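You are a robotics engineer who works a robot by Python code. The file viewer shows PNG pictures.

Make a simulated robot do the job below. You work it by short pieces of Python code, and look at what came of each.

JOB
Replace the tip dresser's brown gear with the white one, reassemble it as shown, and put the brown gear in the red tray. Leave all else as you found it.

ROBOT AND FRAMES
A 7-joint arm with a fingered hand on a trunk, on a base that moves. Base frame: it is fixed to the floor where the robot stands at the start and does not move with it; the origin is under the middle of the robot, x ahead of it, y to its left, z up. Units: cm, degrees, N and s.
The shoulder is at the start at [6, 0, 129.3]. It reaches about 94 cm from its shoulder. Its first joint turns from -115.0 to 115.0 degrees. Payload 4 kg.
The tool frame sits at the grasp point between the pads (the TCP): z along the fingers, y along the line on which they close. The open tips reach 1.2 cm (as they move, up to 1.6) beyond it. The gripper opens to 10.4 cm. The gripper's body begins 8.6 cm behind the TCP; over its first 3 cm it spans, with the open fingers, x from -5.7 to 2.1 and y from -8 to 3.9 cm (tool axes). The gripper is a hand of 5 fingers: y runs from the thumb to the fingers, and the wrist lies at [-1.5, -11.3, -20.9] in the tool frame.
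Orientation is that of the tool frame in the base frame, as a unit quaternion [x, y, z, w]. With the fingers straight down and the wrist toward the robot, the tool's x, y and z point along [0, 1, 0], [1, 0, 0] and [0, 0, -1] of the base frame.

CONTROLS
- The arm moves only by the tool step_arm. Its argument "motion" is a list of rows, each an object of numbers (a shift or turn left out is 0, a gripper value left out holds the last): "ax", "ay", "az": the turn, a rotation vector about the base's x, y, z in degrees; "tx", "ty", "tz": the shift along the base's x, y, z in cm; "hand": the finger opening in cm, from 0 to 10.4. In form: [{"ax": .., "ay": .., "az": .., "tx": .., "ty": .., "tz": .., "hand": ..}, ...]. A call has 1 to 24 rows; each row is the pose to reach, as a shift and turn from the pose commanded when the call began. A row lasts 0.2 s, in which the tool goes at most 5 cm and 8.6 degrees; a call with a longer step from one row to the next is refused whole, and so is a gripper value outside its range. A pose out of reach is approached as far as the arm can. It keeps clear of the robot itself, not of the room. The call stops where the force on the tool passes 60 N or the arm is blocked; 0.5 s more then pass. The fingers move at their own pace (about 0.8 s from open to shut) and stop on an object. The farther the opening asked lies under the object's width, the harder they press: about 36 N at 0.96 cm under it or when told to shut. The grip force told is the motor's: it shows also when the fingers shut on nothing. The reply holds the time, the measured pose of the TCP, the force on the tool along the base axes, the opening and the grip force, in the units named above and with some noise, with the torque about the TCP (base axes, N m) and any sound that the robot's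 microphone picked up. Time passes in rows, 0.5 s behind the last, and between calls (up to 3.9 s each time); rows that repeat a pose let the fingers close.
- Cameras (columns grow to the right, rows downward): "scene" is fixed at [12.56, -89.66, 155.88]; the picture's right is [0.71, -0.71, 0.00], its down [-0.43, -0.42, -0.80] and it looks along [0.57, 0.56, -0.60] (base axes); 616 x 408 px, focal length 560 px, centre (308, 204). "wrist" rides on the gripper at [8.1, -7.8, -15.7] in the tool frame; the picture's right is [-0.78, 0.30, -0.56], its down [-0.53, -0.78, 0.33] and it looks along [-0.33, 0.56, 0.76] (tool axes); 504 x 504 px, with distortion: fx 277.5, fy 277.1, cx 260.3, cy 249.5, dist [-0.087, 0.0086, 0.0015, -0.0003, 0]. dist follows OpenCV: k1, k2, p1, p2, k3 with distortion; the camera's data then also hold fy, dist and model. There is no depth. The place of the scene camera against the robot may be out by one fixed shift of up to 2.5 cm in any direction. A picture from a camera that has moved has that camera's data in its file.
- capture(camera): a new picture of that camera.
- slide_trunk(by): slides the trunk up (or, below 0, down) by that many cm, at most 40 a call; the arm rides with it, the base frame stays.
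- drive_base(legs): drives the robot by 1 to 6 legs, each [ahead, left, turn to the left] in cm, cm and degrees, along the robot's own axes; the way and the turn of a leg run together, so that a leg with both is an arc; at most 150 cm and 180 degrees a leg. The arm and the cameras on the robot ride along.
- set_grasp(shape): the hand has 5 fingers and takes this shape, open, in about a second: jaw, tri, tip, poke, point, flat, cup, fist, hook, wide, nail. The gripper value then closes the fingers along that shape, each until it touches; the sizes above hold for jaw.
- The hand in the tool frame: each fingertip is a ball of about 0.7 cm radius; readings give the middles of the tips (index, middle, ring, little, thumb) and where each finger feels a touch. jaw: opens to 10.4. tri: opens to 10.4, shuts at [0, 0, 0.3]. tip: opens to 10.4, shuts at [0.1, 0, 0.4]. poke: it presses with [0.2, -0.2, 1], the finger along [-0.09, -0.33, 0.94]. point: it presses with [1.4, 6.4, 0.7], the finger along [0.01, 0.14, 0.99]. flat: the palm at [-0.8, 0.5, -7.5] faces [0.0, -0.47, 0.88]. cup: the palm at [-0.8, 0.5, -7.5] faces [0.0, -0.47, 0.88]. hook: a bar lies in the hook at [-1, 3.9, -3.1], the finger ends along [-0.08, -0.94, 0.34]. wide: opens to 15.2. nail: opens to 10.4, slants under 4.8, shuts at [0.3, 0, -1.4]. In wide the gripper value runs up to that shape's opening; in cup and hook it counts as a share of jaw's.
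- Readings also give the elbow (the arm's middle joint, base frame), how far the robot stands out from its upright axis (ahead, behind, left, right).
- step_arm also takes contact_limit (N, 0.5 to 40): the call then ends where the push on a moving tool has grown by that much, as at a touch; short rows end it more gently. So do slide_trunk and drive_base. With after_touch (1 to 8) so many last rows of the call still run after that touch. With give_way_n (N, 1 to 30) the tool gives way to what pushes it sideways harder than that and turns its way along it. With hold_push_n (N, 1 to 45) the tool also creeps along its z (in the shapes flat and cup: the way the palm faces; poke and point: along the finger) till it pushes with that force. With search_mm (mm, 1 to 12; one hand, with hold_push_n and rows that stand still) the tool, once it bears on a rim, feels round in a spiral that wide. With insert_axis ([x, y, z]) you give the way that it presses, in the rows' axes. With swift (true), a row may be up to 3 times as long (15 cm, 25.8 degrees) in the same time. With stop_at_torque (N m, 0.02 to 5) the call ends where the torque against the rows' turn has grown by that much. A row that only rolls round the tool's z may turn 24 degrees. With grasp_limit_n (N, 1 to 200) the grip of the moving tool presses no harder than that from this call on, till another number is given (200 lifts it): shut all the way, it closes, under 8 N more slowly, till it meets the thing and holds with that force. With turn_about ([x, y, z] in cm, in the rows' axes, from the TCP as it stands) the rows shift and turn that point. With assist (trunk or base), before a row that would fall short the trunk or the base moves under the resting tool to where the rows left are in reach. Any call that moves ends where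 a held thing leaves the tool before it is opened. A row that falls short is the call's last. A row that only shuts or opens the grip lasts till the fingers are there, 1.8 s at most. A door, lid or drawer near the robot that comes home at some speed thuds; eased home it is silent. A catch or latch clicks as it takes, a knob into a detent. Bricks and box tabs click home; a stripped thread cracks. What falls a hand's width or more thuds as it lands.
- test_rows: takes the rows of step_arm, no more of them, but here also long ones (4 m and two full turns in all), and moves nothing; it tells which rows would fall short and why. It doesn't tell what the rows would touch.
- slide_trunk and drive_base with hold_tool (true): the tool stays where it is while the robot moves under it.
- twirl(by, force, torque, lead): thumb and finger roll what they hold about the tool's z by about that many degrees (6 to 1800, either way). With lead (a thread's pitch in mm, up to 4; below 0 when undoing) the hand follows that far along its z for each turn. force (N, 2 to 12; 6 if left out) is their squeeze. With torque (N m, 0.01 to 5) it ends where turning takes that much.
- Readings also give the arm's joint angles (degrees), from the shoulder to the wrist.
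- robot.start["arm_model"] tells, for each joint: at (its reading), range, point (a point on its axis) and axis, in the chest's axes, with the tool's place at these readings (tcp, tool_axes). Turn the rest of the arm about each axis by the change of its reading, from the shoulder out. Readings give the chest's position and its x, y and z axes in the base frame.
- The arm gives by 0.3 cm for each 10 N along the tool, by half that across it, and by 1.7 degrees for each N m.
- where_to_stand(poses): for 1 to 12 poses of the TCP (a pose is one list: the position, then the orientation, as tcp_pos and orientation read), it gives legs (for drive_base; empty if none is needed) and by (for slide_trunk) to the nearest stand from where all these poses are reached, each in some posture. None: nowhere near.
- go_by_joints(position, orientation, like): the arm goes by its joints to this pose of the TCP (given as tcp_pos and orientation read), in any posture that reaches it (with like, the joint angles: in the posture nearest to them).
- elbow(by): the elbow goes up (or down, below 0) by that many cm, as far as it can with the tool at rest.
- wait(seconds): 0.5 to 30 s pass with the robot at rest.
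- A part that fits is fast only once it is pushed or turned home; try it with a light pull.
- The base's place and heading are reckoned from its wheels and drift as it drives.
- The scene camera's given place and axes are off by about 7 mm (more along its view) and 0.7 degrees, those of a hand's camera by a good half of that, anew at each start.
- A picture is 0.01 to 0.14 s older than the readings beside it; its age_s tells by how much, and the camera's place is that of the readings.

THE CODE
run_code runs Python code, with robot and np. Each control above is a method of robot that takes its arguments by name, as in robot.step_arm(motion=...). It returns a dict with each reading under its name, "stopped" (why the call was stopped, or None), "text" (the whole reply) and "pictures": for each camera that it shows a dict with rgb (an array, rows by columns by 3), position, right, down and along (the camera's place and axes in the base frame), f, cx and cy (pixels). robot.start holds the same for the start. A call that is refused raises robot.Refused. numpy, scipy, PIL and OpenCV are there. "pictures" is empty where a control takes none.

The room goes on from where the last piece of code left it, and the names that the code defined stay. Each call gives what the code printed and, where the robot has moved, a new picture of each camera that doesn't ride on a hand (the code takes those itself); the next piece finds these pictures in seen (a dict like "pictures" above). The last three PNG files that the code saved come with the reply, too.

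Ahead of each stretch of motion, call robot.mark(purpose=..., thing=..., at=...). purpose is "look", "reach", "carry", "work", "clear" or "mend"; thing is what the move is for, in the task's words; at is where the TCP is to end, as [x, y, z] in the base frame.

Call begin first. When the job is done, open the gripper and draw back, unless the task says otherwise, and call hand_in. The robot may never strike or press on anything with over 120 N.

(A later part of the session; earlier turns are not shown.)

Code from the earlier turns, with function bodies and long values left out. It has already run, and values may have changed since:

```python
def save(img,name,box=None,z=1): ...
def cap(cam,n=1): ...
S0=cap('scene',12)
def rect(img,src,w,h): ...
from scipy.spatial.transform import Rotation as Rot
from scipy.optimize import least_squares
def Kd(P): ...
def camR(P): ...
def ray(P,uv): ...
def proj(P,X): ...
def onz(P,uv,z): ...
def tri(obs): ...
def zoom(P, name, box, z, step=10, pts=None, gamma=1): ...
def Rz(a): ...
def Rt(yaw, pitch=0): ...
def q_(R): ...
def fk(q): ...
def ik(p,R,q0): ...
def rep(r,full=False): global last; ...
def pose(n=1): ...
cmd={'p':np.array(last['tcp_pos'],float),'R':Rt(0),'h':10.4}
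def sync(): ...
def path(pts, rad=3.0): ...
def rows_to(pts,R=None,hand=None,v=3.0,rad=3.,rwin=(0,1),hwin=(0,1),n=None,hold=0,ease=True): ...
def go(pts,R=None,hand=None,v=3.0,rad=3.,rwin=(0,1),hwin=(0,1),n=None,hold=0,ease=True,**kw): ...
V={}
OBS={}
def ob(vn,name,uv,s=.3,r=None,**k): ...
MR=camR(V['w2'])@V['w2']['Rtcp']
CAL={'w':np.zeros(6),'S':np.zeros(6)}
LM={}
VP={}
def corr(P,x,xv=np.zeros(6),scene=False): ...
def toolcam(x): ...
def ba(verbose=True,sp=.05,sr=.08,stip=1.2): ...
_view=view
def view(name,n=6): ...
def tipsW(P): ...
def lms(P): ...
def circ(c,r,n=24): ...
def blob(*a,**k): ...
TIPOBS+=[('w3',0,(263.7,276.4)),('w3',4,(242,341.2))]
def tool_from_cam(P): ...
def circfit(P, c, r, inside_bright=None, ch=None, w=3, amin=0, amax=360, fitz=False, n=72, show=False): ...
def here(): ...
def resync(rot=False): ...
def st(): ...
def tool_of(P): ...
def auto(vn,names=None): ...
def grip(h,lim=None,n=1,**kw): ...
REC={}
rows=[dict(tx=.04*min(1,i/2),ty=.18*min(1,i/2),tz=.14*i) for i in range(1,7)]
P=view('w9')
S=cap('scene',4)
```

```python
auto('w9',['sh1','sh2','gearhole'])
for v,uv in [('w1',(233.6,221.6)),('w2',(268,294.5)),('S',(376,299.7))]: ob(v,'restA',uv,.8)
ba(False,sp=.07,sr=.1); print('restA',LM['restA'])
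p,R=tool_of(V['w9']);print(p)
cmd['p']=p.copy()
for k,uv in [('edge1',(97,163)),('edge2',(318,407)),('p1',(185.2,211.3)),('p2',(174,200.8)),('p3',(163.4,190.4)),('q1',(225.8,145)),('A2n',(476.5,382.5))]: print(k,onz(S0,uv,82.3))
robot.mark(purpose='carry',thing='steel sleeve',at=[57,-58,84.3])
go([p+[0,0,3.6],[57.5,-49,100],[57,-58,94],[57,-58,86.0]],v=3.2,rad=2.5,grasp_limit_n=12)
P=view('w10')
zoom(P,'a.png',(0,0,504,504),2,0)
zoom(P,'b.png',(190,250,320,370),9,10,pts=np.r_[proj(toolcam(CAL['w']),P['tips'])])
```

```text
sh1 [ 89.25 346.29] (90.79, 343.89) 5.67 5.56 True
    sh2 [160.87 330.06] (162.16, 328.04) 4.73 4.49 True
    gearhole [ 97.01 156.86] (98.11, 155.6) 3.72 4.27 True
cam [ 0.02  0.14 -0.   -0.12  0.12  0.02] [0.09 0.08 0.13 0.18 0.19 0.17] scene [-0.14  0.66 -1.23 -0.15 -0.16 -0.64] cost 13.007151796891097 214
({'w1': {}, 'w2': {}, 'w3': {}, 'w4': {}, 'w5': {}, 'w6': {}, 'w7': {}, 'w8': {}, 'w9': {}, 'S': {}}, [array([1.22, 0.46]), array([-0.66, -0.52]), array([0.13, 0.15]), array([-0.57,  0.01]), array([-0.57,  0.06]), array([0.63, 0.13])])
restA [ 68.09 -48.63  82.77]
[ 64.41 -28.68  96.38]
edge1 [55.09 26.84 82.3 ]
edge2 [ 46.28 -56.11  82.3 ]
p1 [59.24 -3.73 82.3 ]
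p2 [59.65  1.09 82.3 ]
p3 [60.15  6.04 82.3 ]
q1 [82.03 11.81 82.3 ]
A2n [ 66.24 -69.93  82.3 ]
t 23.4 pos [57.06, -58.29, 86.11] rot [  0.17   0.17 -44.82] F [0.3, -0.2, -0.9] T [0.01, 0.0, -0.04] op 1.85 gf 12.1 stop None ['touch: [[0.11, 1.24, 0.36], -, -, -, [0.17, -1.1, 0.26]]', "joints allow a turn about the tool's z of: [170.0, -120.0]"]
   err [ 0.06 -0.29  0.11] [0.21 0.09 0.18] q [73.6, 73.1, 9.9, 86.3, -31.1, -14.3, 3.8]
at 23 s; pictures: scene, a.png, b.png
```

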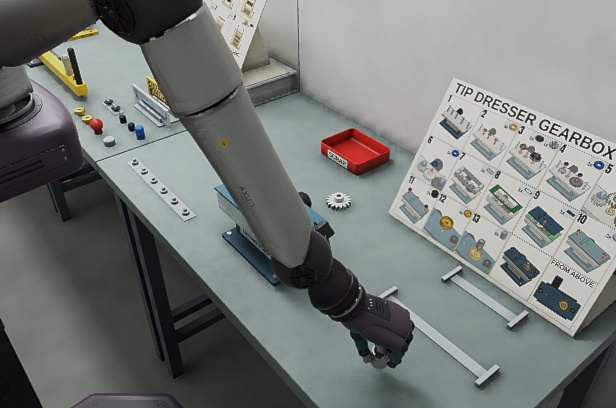

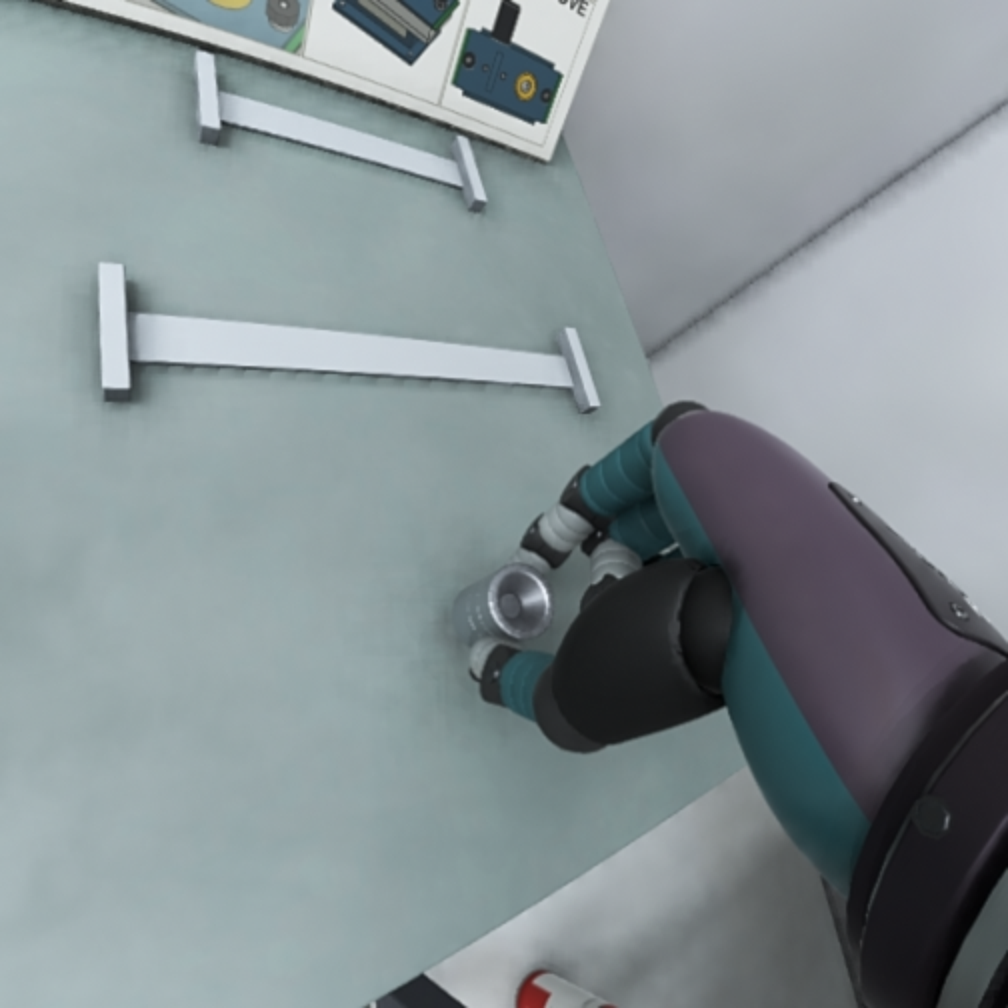

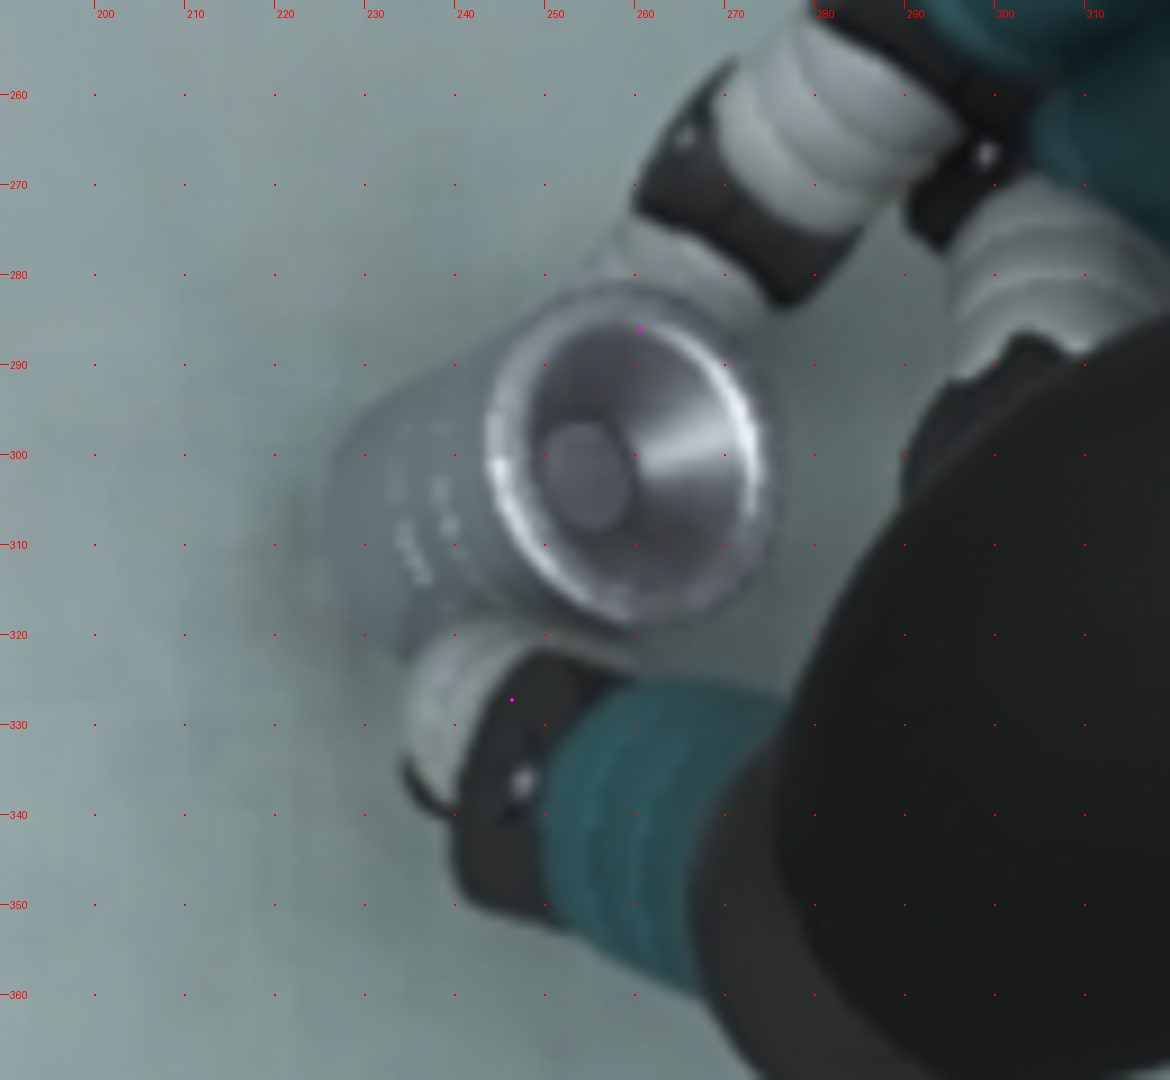

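```python
go([57,-58,83.3],v=.35,ease=False,contact_limit=2.5)
```

```text
t 25.8 pos [57.08, -58.27, 83.86] rot [  0.17   0.17 -44.82] F [-0.1, 0.6, 0.9] T [-0.01, -0.02, 0.01] op 1.85 gf 12.3 stop stopped in row 8: the force on the tool changed by as much as was asked; the commanded pose now lies on the row's line, as far along as the tool got ['touch: [[0.14, 1.18, 0.45], -, -, -, [0.21, -1.27, 0.29]]', "joints allow a turn about the tool's z of: [160.0, -10.0]", "stopped in row 8: the force on the tool changed by as much as was asked; the commanded pose now lies on the row's line, as far along as the tool got"]
   err [ 0.08 -0.27  0.56] [0.21 0.09 0.18] q [73.1, 76.7, 9.2, 83.7, -30.9, -15.4, 3.5]
at 26 s; pictures: scene
```

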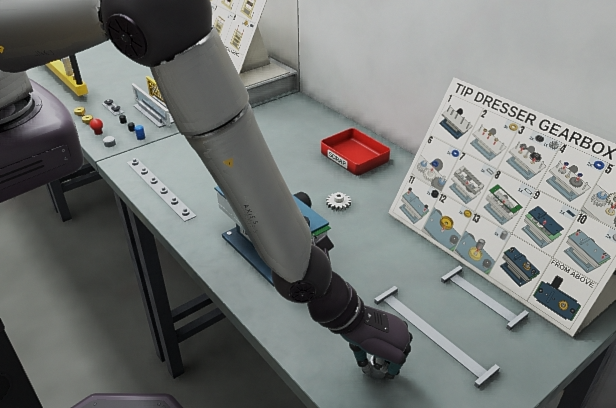

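```python
REC['sleeve_park']=(np.array([57,-58,83.8]),Rt(-45))
cmd['p']=np.array([57,-58,83.78])
robot.mark(purpose='clear',thing='steel sleeve',at=[57,-58,88])
grip(3.6)
robot.mark(purpose='reach',thing='yellow cup',at=[64.4,-28.9,94])
go([[57,-58,92],[58.5,-48,100],[64.42,-28.9,100],[64.42,-28.9,97.5]],Rt(-6.5),hand=6.3,v=3.6,rad=3,rwin=(.15,.9),hwin=(.2,1))
P=view('w11'); auto('w11')
zoom(P,'a.png',(0,0,504,504),2,0,pts=lms(P))
zoom(P,'b.png',(170,240,320,380),8,10,pts=np.r_[proj(toolcam(CAL['w']),P['tips'])])
```

```text
t 27.5 pos [57.08, -58.27, 83.86] rot [  0.08   0.08 -44.82] F [0.3, -0.4, -1.0] T [-0.01, -0.01, 0.02] op 3.55 gf 0.1 stop None ['mean force: [0.01, 0.07, 0.23]', "joints allow a turn about the tool's z of: [160.0, -10.0]"]
   tips [[-0.04, 2.62, 0.38], [-0.01, -2.62, 0.37]]
t 31.4 pos [64.47, -28.96, 97.33] rot [-0.24  0.08 -6.81] F [0.4, 0.6, -0.4] T [-0.02, 0.03, 0.02] op 6.39 gf 0.0 stop None ["joints allow a turn about the tool's z of: [360.0, -20.0]"]
   err [ 0.05 -0.06 -0.17] [-0.24  0.09 -0.31] q [54.2, 48.7, 14.9, 124.2, -29.8, -24.1, -9.8]
    studL [ 58.31 206.55] (59.12, 207.56) 4.7 5.15 True
    studR [289.5  339.27] (294.08, 331.9) 3.1 4.96 False
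    sh1 [109.41 246.83] (110.46, 247.87) 4.47 4.46 True
    sh2 [162.97 277.41] (164.09, 278.49) 4.12 4.17 True
    gearhole [205.46 170.01] (205.71, 170.24) 2.67 2.82 True
at 31 s; pictures: scene, a.png, b.png
```

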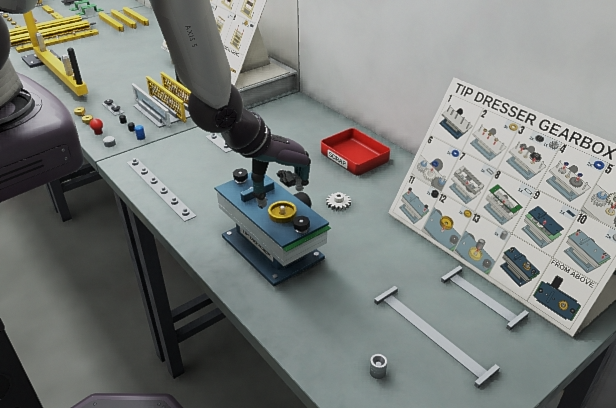

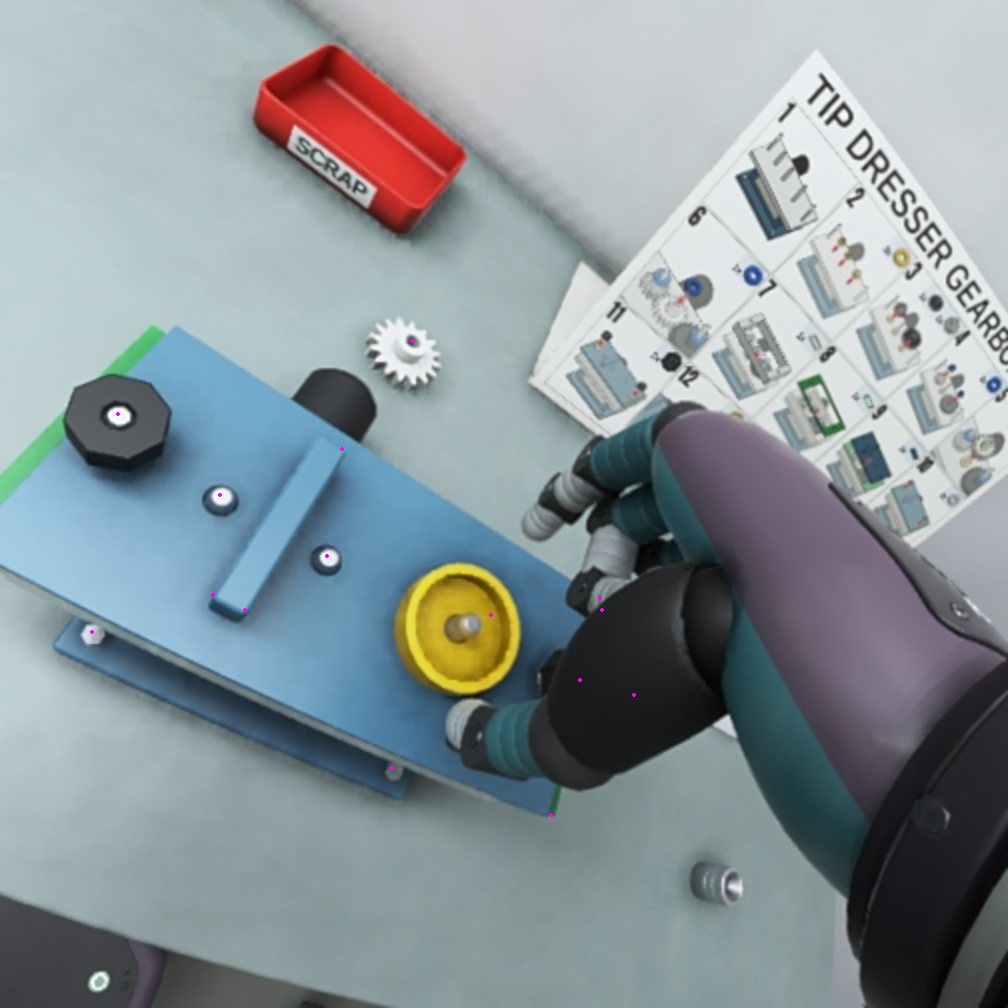

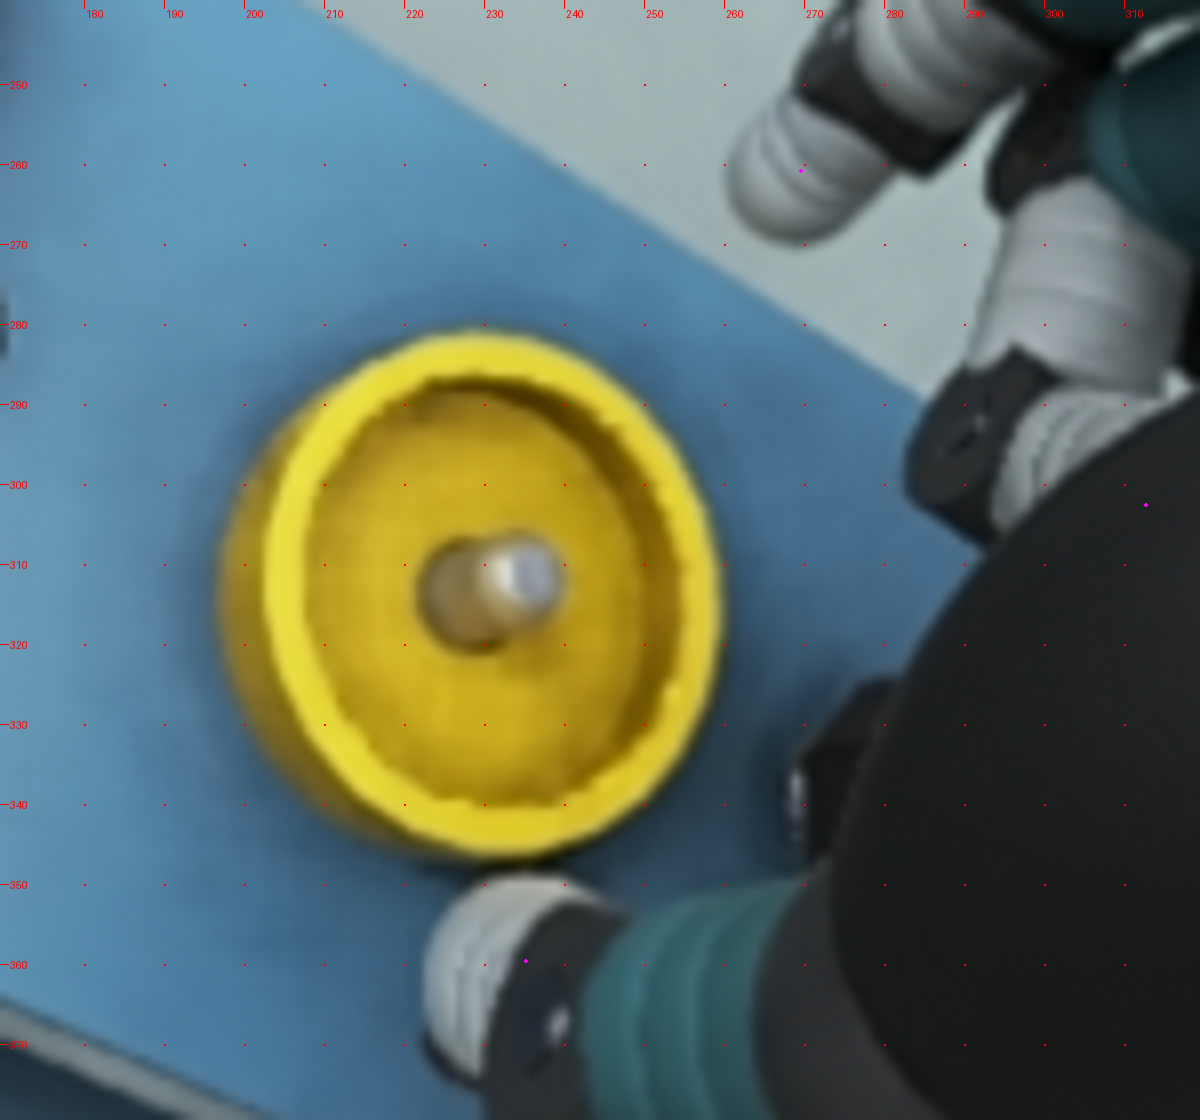

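```python
wv=[v for v in V if v!='S']
def rawcam(P): Q=dict(P);Q.update(P.get('raw',P['nom']));return Q
D=np.array([V[v]['Rtcp'].T@(rawcam(V[v])['position']-V[v]['tcp']) for v in wv]);print(D.mean(0),D.std(0))
E=np.array([Rot.from_matrix(camR(rawcam(V[v]))@V[v]['Rtcp']@MR.T).as_rotvec(degrees=True) for v in wv]);print(E.mean(0),E.std(0))
print(np.array([rawcam(V[v])['position']-V[v]['tcp']-V[v]['Rtcp']@D.mean(0) for v in wv]))
ob('w11','covFL',(88.3,163),.6);ob('w1','covFL',(63.5,23.3),.6);ob('S','covFL',(258,168.8),.5)
TIPOBS+=[('w11',0,(268.7,261.6)),('w11',4,(235,361.3))]
ba(True,sp=.07,sr=.1)
p,R=tool_of(V['w11']);print(p,V['w11']['tcp'])
c=circfit(V['w11'],[64.43,-28.87,93.82],2.5,True,ch=[1,0,0],w=2);print(c,R.T@(c[0]-p))
print('shaft top',[onz(V['w11'],(236,311.5),z) for z in (94.2,94.5,94.8)])
```

```text
[  8.13  -7.77 -15.77] [0.09 0.07 0.08]
[-0.05  0.04  0.07] [0.07 0.11 0.09]
[[ 0.1  -0.06  0.06]
 [ 0.1  -0.08 -0.04]
 [ 0.12  0.03 -0.05]
 [-0.14  0.02  0.04]
 [-0.09 -0.08 -0.03]
 [-0.03 -0.01  0.01]
 [-0.04  0.05 -0.19]
 [-0.03  0.    0.1 ]
 [ 0.11  0.08  0.02]
 [ 0.12  0.15  0.01]
 [-0.08 -0.09  0.08]]
boltNL [ 60.96 -16.52  83.11] [0.09 0.11 0.2 ]
boltNR [ 59.3  -32.05  83.16] [0.08 0.1  0.17]
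covFL [ 71.05 -14.52  92.65] [0.13 0.11 0.2 ]
covFR [ 68.75 -36.31  92.68] [0.07 0.08 0.13]
gasFR [ 68.54 -37.1   92.  ] [0.09 0.08 0.14]
gasNR [ 58.71 -36.05  91.99] [0.07 0.08 0.13]
gearhole [ 84.62 -24.08  84.04] [0.12 0.09 0.18]
hFR [ 68.65 -21.97  94.29] [0.09 0.08 0.16]
hNL [ 61.96 -20.26  94.32] [0.07 0.08 0.17]
hNR [ 61.85 -21.32  94.46] [0.07 0.08 0.15]
restA [ 68.09 -48.66  82.77] [0.15 0.14 0.22]
sh1 [ 65.51 -18.97  93.  ] [0.05 0.07 0.13]
sh2 [ 65.06 -23.22  92.99] [0.05 0.07 0.12]
sleeve [ 64.43 -28.94  95.89] [0.04 0.07 0.11]
studL [ 65.93 -15.24  94.52] [0.06 0.08 0.15]
studR [ 63.85 -34.39  94.62] [0.05 0.07 0.11]
cam [ 0.02  0.19  0.01 -0.06  0.11  0.02] [0.08 0.07 0.11 0.18 0.17 0.16] scene [-0.12  0.65 -1.28 -0.18 -0.17 -0.6 ] cost 15.823317520835849 238
({'w1': {}, 'w11': {}, 'w2': {}, 'w3': {}, 'w4': {}, 'w5': {}, 'w6': {}, 'w7': {}, 'w8': {}, 'w9': {}, 'S': {}}, [array([1.11, 0.65]), array([-0.82, -0.15]), array([-0.07,  0.64]), array([-0.65,  0.12]), array([-0.67,  0.25]), array([0.48, 0.5 ]), array([ 0.69, -0.4 ]), array([ 0.03, -0.95])])
{'w1': array([-0.03,  0.01,  0.02, -0.01, -0.01, -0.03]), 'w11': array([ 0.03,  0.06, -0.02, -0.01,  0.  ,  0.04]), 'w2': array([ 0.03,  0.02, -0.  , -0.01,  0.02, -0.04]), 'w3': array([-0.04, -0.08,  0.  ,  0.03, -0.03,  0.02]), 'w4': array([ 0.05, -0.09, -0.  ,  0.04,  0.05, -0.02]), 'w5': array([ 0.05, -0.02,  0.04,  0.02,  0.06, -0.02]), 'w6': array([-0.05, -0.03,  0.02,  0.03, -0.01,  0.02]), 'w7': array([0.01, 0.01, 0.02, 0.02, 0.02, 0.05]), 'w8': array([ 0.02,  0.04, -0.07, -0.05, -0.03, -0.03]), 'w9': array([-0.07,  0.06, -0.03, -0.06, -0.06, -0.02])}
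[ 64.35 -28.9   97.38] [ 64.47 -28.96  97.33]
(array([ 64.41, -28.98,  93.82]), 2.525, 0.008, 72) [-0.07  0.07  3.56]
shaft top [array([ 64.47, -29.06,  94.2 ]), array([ 64.36, -28.91,  94.5 ]), array([ 64.26, -28.77,  94.8 ])]
at 31 s; pictures: none, as the robot has not moved
```

```python
MT=np.array([8.12,-7.78,-15.74]); MR=Rot.from_rotvec(np.radians(E.mean(0))).as_matrix()@MR
def fuse(P):
    if 'raw' not in P: P['raw']=dict(P['nom'])
    p1,R1=tool_from_cam({**P['raw']}); p2,R2=P['tcp'],P['Rtcp']
    p=(p1+p2)/2; R=Rot.from_matrix([R1,R2]).mean().as_matrix(); Rc=MR@R.T
    P['nom']=dict(position=p+R@MT,right=Rc[0],down=Rc[1],along=Rc[2])
for v in wv: fuse(V[v])
def view(name,n=6):
    P=_view(name,n); fuse(P); P.update(corr(P,CAL['w'])); return P
ba(True,sp=.05,sr=.08)
for v in wv: print(v,tool_of(V[v])[0],V[v]['tcp'])
p,R=tool_of(V['w11'])
c=circfit(V['w11'],[64.43,-28.87,93.82],2.5,True,ch=[1,0,0],w=2);print(c,R.T@(c[0]-p))
```

```text
boltNL [ 61.04 -16.62  83.23] [0.08 0.11 0.19]
boltNR [ 59.36 -32.12  83.29] [0.08 0.09 0.16]
covFL [ 71.08 -14.64  92.78] [0.12 0.1  0.19]
covFR [ 68.78 -36.37  92.8 ] [0.06 0.07 0.12]
gasFR [ 68.56 -37.16  92.13] [0.08 0.07 0.13]
gasNR [ 58.76 -36.1   92.1 ] [0.06 0.07 0.12]
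gearhole [ 84.61 -24.2   84.21] [0.11 0.08 0.17]
hFR [ 68.69 -22.05  94.39] [0.09 0.08 0.15]
hNL [ 62.01 -20.34  94.41] [0.07 0.08 0.16]
hNR [ 61.91 -21.39  94.55] [0.07 0.08 0.14]
restA [ 68.11 -48.7   82.93] [0.14 0.13 0.21]
sh1 [ 65.57 -19.06  93.1 ] [0.05 0.07 0.12]
sh2 [ 65.11 -23.3   93.09] [0.04 0.06 0.11]
sleeve [ 64.47 -29.01  95.99] [0.04 0.06 0.1 ]
studL [ 65.98 -15.34  94.62] [0.06 0.08 0.13]
studR [ 63.88 -34.45  94.72] [0.04 0.06 0.1 ]
cam [-0.    0.26 -0.04 -0.11  0.01 -0.06] [0.07 0.07 0.11 0.16 0.15 0.14] scene [-0.1   0.77 -1.37 -0.16 -0.09 -0.57] cost 16.022408719405966 238
({'w1': {}, 'w11': {}, 'w2': {}, 'w3': {}, 'w4': {}, 'w5': {}, 'w6': {}, 'w7': {}, 'w8': {}, 'w9': {}, 'S': {}}, [array([1.09, 0.67]), array([-0.75, -0.29]), array([0.06, 0.41]), array([-0.72,  0.21]), array([-0.7 ,  0.26]), array([0.54, 0.36]), array([ 0.64, -0.35]), array([ 0.11, -1.12])])
{'w1': array([-0.02,  0.  ,  0.02, -0.01, -0.01, -0.02]), 'w11': array([-0.01,  0.01, -0.01,  0.01, -0.01,  0.02]), 'w2': array([ 0.04, -0.  , -0.01,  0.01,  0.02, -0.01]), 'w3': array([ 0.  , -0.04, -0.02,  0.02, -0.03,  0.02]), 'w4': array([-0.  , -0.06,  0.02,  0.03,  0.02, -0.02]), 'w5': array([ 0.02, -0.04,  0.03,  0.03,  0.04, -0.02]), 'w6': array([-0.06, -0.02,  0.02,  0.02, -0.03, -0.  ]), 'w7': array([ 0.02,  0.04, -0.02, -0.04, -0.  , -0.01]), 'w8': array([ 0.02,  0.03, -0.01, -0.03,  0.02,  0.  ]), 'w9': array([-0.01,  0.08, -0.01, -0.05, -0.01,  0.02])}
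w1 [ 46.39 -46.97 104.82] [ 46.35 -46.95 104.76]
w2 [ 61.14 -33.36 103.07] [ 61.04 -33.31 103.08]
w3 [ 64.44 -28.83  99.4 ] [ 64.4  -28.81  99.44]
w4 [ 64.44 -29.13  95.36] [ 64.5  -29.09  95.31]
w5 [ 64.38 -29.14  95.27] [ 64.4  -29.07  95.25]
w6 [ 64.38 -29.11  96.08] [ 64.46 -29.08  96.04]
w7 [ 64.33 -29.12  94.99] [ 64.3  -29.21  95.11]
w8 [ 64.28 -29.09  95.25] [ 64.26 -29.12  95.19]
w9 [ 64.45 -28.8   96.41] [ 64.4  -28.92  96.39]
w10 [ 57.12 -58.24  86.15] [ 57.06 -58.29  86.11]
w11 [ 64.43 -28.99  97.39] [ 64.47 -28.96  97.33]
(array([ 64.49, -29.08,  93.82]), 2.53, 0.009, 72) [-0.07  0.07  3.57]
at 31 s; pictures: none, as the robot has not moved
```

```python
cmd['p']=p.copy()
go([64.45,-29.03,94.05],v=1.0,contact_limit=3)
P=view('w12')
zoom(P,'a.png',(170,240,320,380),8,10,pts=np.r_[proj(toolcam(CAL['w']),P['tips'])])
```

```text
t 33.5 pos [64.43, -29.17, 94.14] rot [-0.24  0.08 -6.81] F [-0.4, 0.0, 0.1] T [0.0, 0.0, 0.04] op 6.39 gf 0.1 stop None ["joints allow a turn about the tool's z of: [360.0, -20.0]"]
   err [-0.02 -0.14  0.09] [-0.24  0.09 -0.31] q [52.5, 54.6, 12.6, 121.7, -28.8, -27.8, -11.8]
at 34 s; pictures: scene, a.png
```

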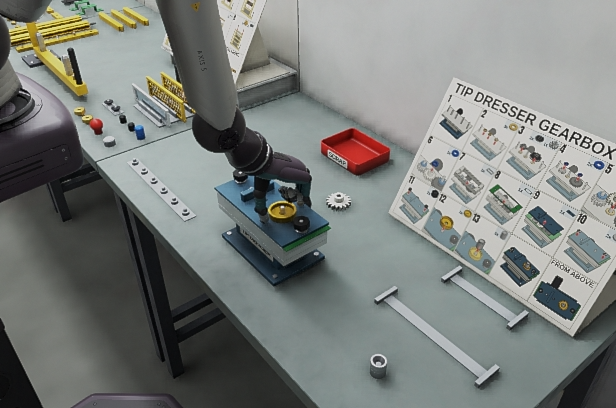

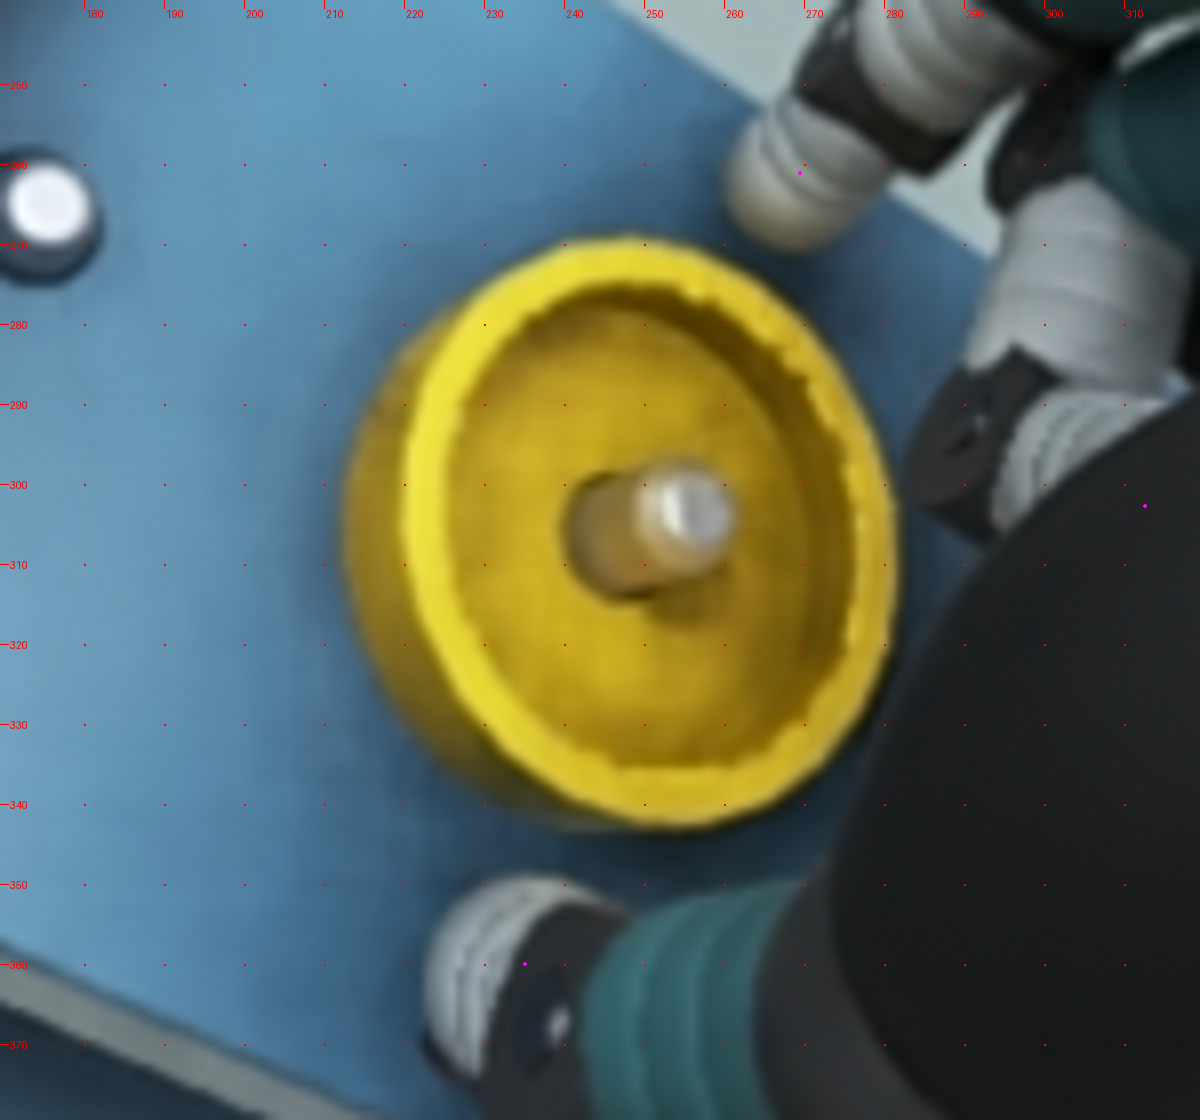

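```python
def loc(vn,names=('studL','sh1','sh2','gearhole','studR'),quiet=True):
    import io,contextlib
    with contextlib.redirect_stdout(io.StringIO() if quiet else __import__('sys').stdout):
        auto(vn,[n for n in names if n in LM])
    P=V[vn]; ob_=[(LM[n],*OBS[(v,n)]) for v,n in OBS if v==vn and n in LM]
    def f(x):
        Q=corr(P,CAL['w'],x)
        return np.r_[x/np.r_[[.06]*3,[.08]*3],np.concatenate([(proj(Q,X)[0]-uv)/s for X,uv,s in ob_]+[[]])]
    r=least_squares(f,np.zeros(6),loss='soft_l1',f_scale=2); VP[vn]=r.x; P.update(corr(P,CAL['w'],r.x)); p,R=tool_of(P)
    print('   loc',vn,p,'n',len(ob_),'dx',r.x,'res',np.abs(r.fun[6:]).max().round(1) if ob_ else None); return p,R
p,R=loc('w12',('studL','sh1','sh2','gearhole'))
c=circfit(V['w12'],[64.45,-29,93.93],2.5,True,ch=[1,0,0],w=2);print(c,R.T@(c[0]-p))
cmd['p']=p.copy()
go([p[0],p[1],p[2]-.22],n=2,contact_limit=2)
r=grip(0,8)
P=view('w13')
zoom(P,'a.png',(170,240,320,380),8,10,pts=np.r_[proj(toolcam(CAL['w']),P['tips'])])
```

```text
loc w12 [ 64.45 -29.19  94.18] n 4 dx [ 0.05  0.01 -0.02  0.01  0.03  0.01] res 0.6
(array([ 64.45, -29.03,  93.93]), 2.512, 0.007, 72) [ 0.15 -0.01  0.25]
t 34.4 pos [64.38, -29.11, 93.97] rot [-0.24  0.08 -6.81] F [-0.3, 0.0, 0.0] T [-0.01, 0.0, 0.02] op 6.39 gf 0.2 stop None ["joints allow a turn about the tool's z of: [360.0, -20.0]"]
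   err [-0.07  0.08  0.01] [-0.24  0.09 -0.31] q [52.3, 55.1, 12.4, 121.5, -28.7, -28.1, -11.9]
t 35.9 pos [64.51, -29.18, 93.96] rot [-0.24 -0.08 -6.81] F [1.5, -3.1, 0.2] T [-0.01, -0.01, 0.01] op 3.8 gf 7.7 stop None ['mean force: [-0.14, -0.54, 0.58]', 'touch: [[0.04, 2.47, 0.38], -, -, -, [0.08, -2.47, 0.32]]', "joints allow a turn about the tool's z of: [360.0, -20.0]"]
   tips [[0.06, 2.52, 0.44], [-0.06, -2.74, 0.34]]
at 36 s; pictures: scene, a.png
```

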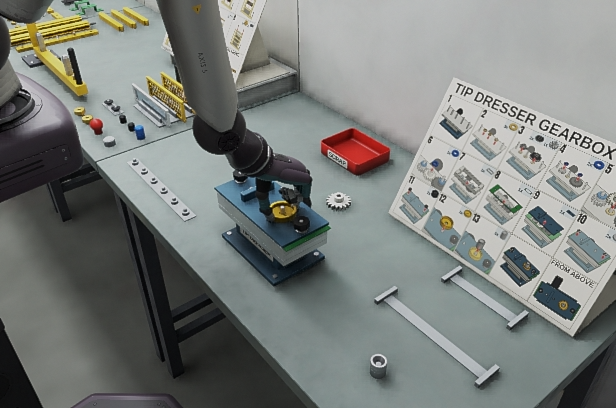

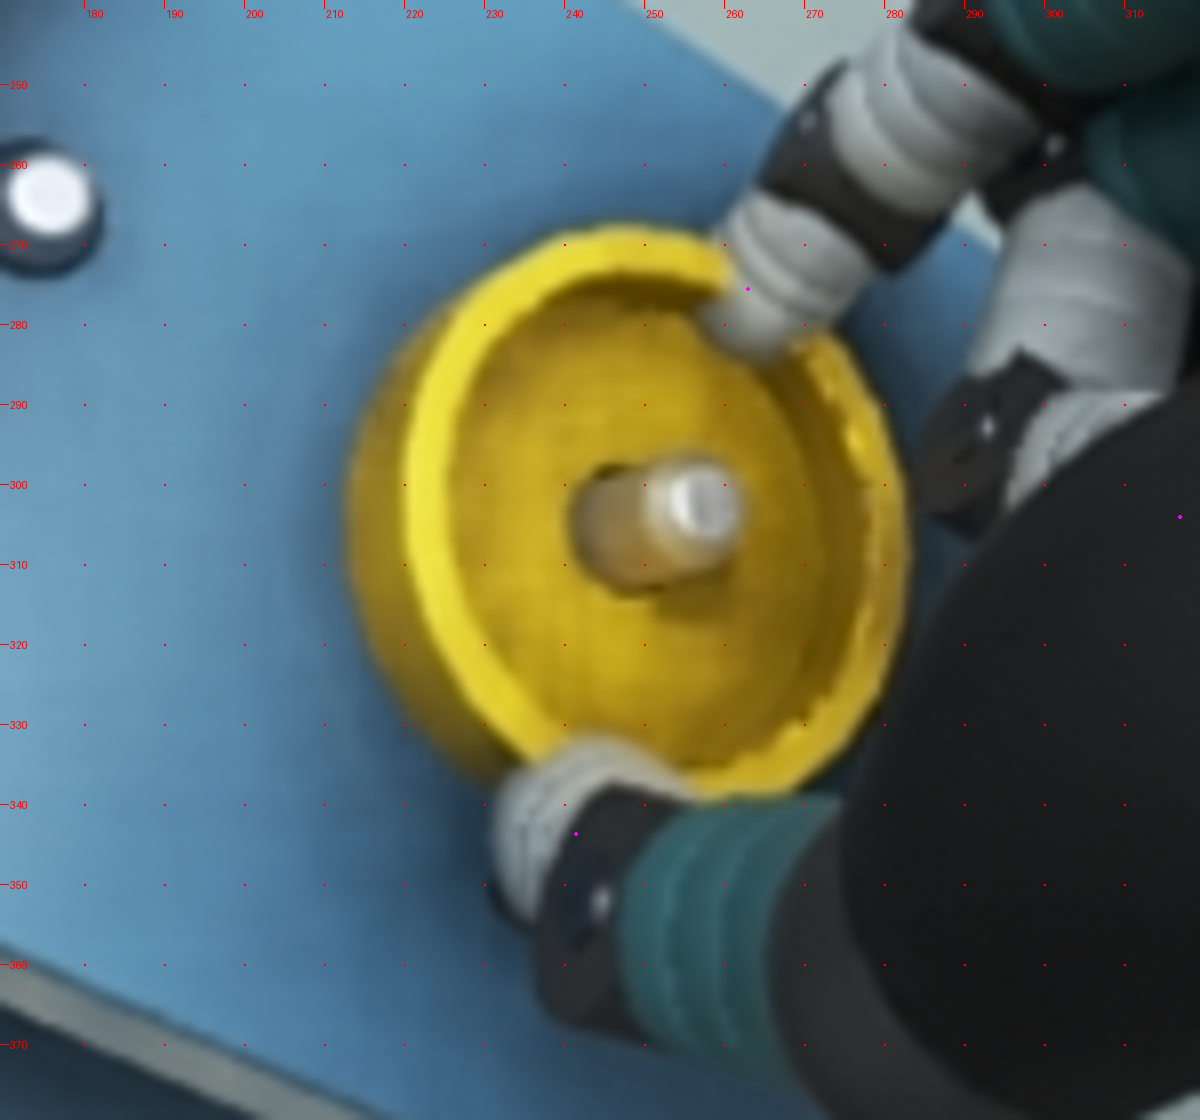

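```python
r=grip(4.45,4)
P=view('w14')
zoom(P,'a.png',(170,240,320,380),8,10,pts=np.r_[proj(toolcam(CAL['w']),P['tips'])])
```

```text
t 37.2 pos [64.34, -29.24, 93.78] rot [-0.24 -0.08 -6.81] F [0.1, -0.2, 0.1] T [0.02, -0.01, 0.0] op 4.51 gf 0.2 stop None ['mean force: [0.32, -1.4, 1.42]', 'touch: [[0.23, 3.08, 1.04], -, -, -, -]', "joints allow a turn about the tool's z of: [360.0, -20.0]"]
   tips [[-0.01, 3.01, 0.44], [-0.11, -3.09, 0.26]]
at 37 s; pictures: scene, a.png
```

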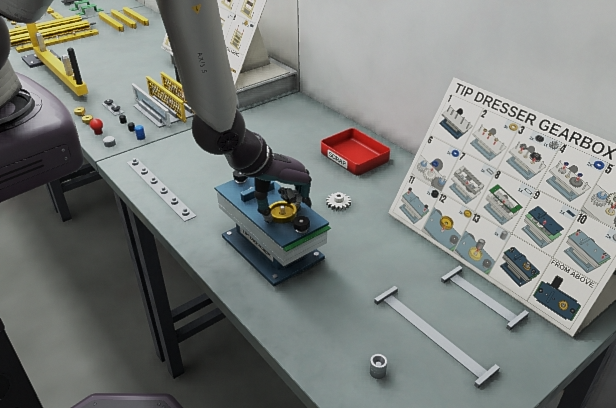

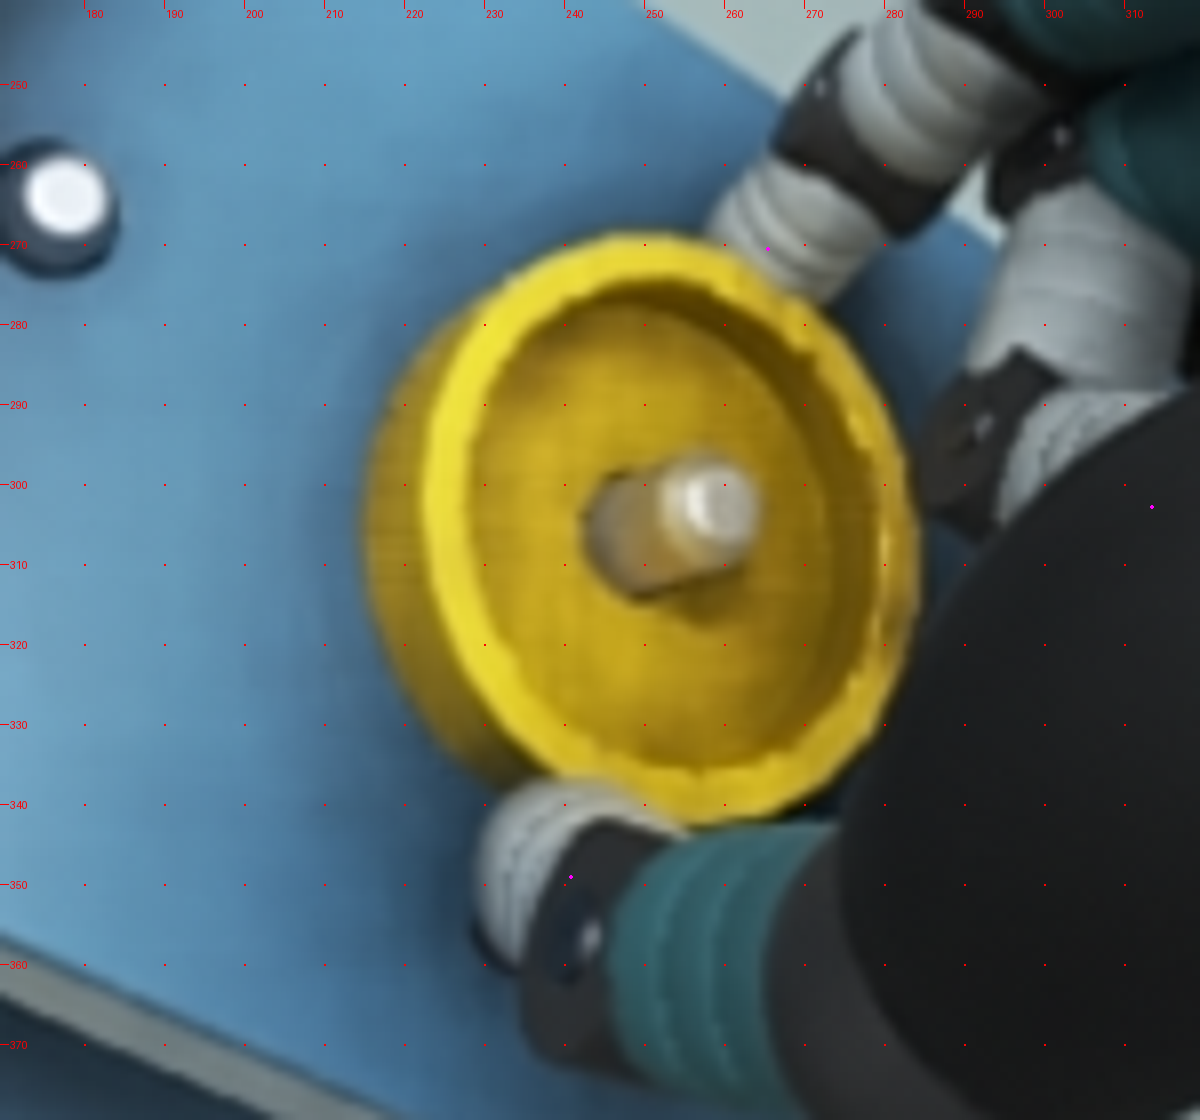

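```python
r=grip(0,4)
p,R=loc('w14',('studL','sh1','sh2','gearhole')); cmd['p']=p.copy()
REC['cup_pick']=(p.copy(),cmd['R'].copy())
robot.mark(purpose='carry',thing='yellow cup',at=[64.4,-29.1,96.5])
go(p+[0,.08,2.6],v=.8,contact_limit=4)
P=view('w15')
zoom(P,'a.png',(170,240,320,380),8,10,pts=np.r_[proj(toolcam(CAL['w']),P['tips'])])
```

```text
t 38.1 pos [64.35, -29.26, 93.8] rot [-0.24 -0.08 -6.81] F [0.2, 0.8, 1.9] T [0.02, -0.16, -0.02] op 3.78 gf 3.7 stop None ['mean force: [0.09, 0.05, 1.73]', "joints allow a turn about the tool's z of: [360.0, -20.0]"]
   tips [[0.0, 2.64, 0.41], [-0.05, -2.65, 0.34]]
   loc w14 [ 64.45 -29.13  93.87] n 4 dx [ 0.05  0.07  0.05 -0.    0.04  0.02] res 0.7
t 39.8 pos [64.47, -29.08, 96.53] rot [-0.24  0.08 -6.81] F [0.4, -0.2, 0.4] T [0.06, 0.01, 0.02] op 3.66 gf 3.7 stop None ['touch: [[-0.02, 2.43, 0.37], -, -, -, [0.02, -2.45, 0.37]]', "joints allow a turn about the tool's z of: [360.0, -20.0]"]
   err [ 0.02 -0.03  0.06] [-0.24  0.09 -0.31] q [53.5, 50.5, 14.1, 123.3, -29.6, -25.2, -10.2]
at 40 s; pictures: scene, a.png
```

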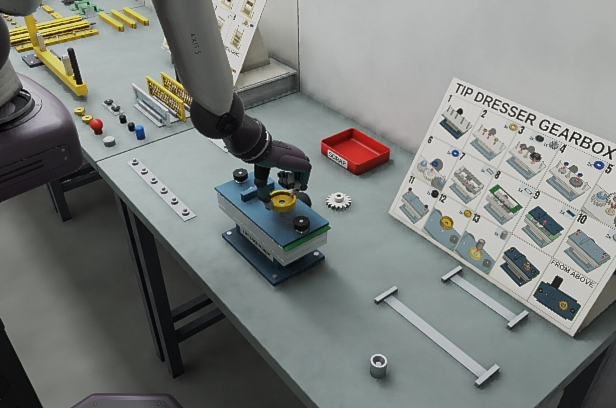

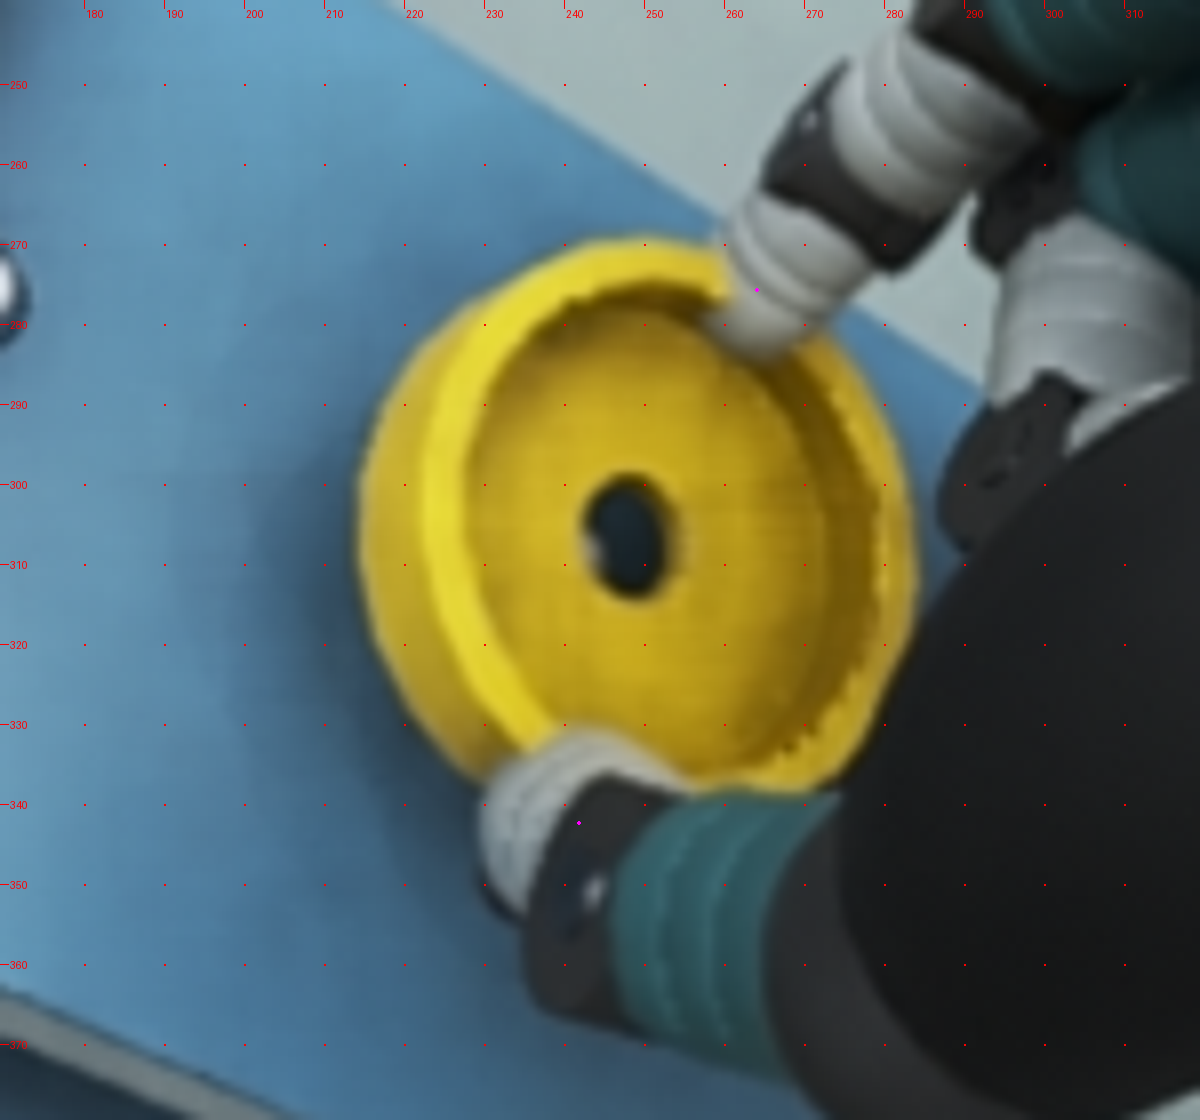

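```python
robot.mark(purpose='carry',thing='yellow cup',at=[59,-48.5,83.1])
go([cmd['p']+[0,0,2.2],[59,-48.5,98.5],[59,-48.5,84.2]],v=3.2,rad=4)
go([59,-48.5,82.4],v=.3,ease=False,contact_limit=2)
P=view('w16')
zoom(P,'a.png',(170,240,320,380),8,10,pts=np.r_[proj(toolcam(CAL['w']),P['tips'])])
```

```text
t 43.2 pos [58.97, -48.61, 84.12] rot [ 0.08  0.08 -6.49] F [-0.3, -0.2, -0.4] T [0.01, 0.01, -0.01] op 3.66 gf 4.0 stop None ['touch: [[0.02, 2.41, 0.39], -, -, -, [0.0, -2.43, 0.27]]', "joints allow a turn about the tool's z of: [0.0, -150.0]"]
   err [-0.03 -0.11 -0.08] [0.09 0.08 0.01] q [100.5, 89.3, 45.9, 89.5, -69.2, 9.7, -23.3]
t 44.8 pos [58.99, -48.63, 83.35] rot [ 0.08  0.08 -6.65] F [0.4, 0.8, 0.3] T [0.03, -0.05, -0.03] op 3.73 gf 4.3 stop stopped in row 6: the force on the tool changed by as much as was asked; the commanded pose now lies on the row's line, as far along as the tool got ['touch: [[-0.04, 2.41, 0.43], -, -, -, [0.0, -2.53, 0.21]]', "joints allow a turn about the tool's z of: [0.0, -150.0]", "stopped in row 6: the force on the tool changed by as much as was asked; the commanded pose now lies on the row's line, as far along as the tool got"]
   err [-0.01 -0.13  0.95] [ 0.09  0.08 -0.15] q [100.3, 90.7, 45.7, 88.3, -69.2, 9.4, -24.2]
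at 45 s; pictures: scene, a.png
```

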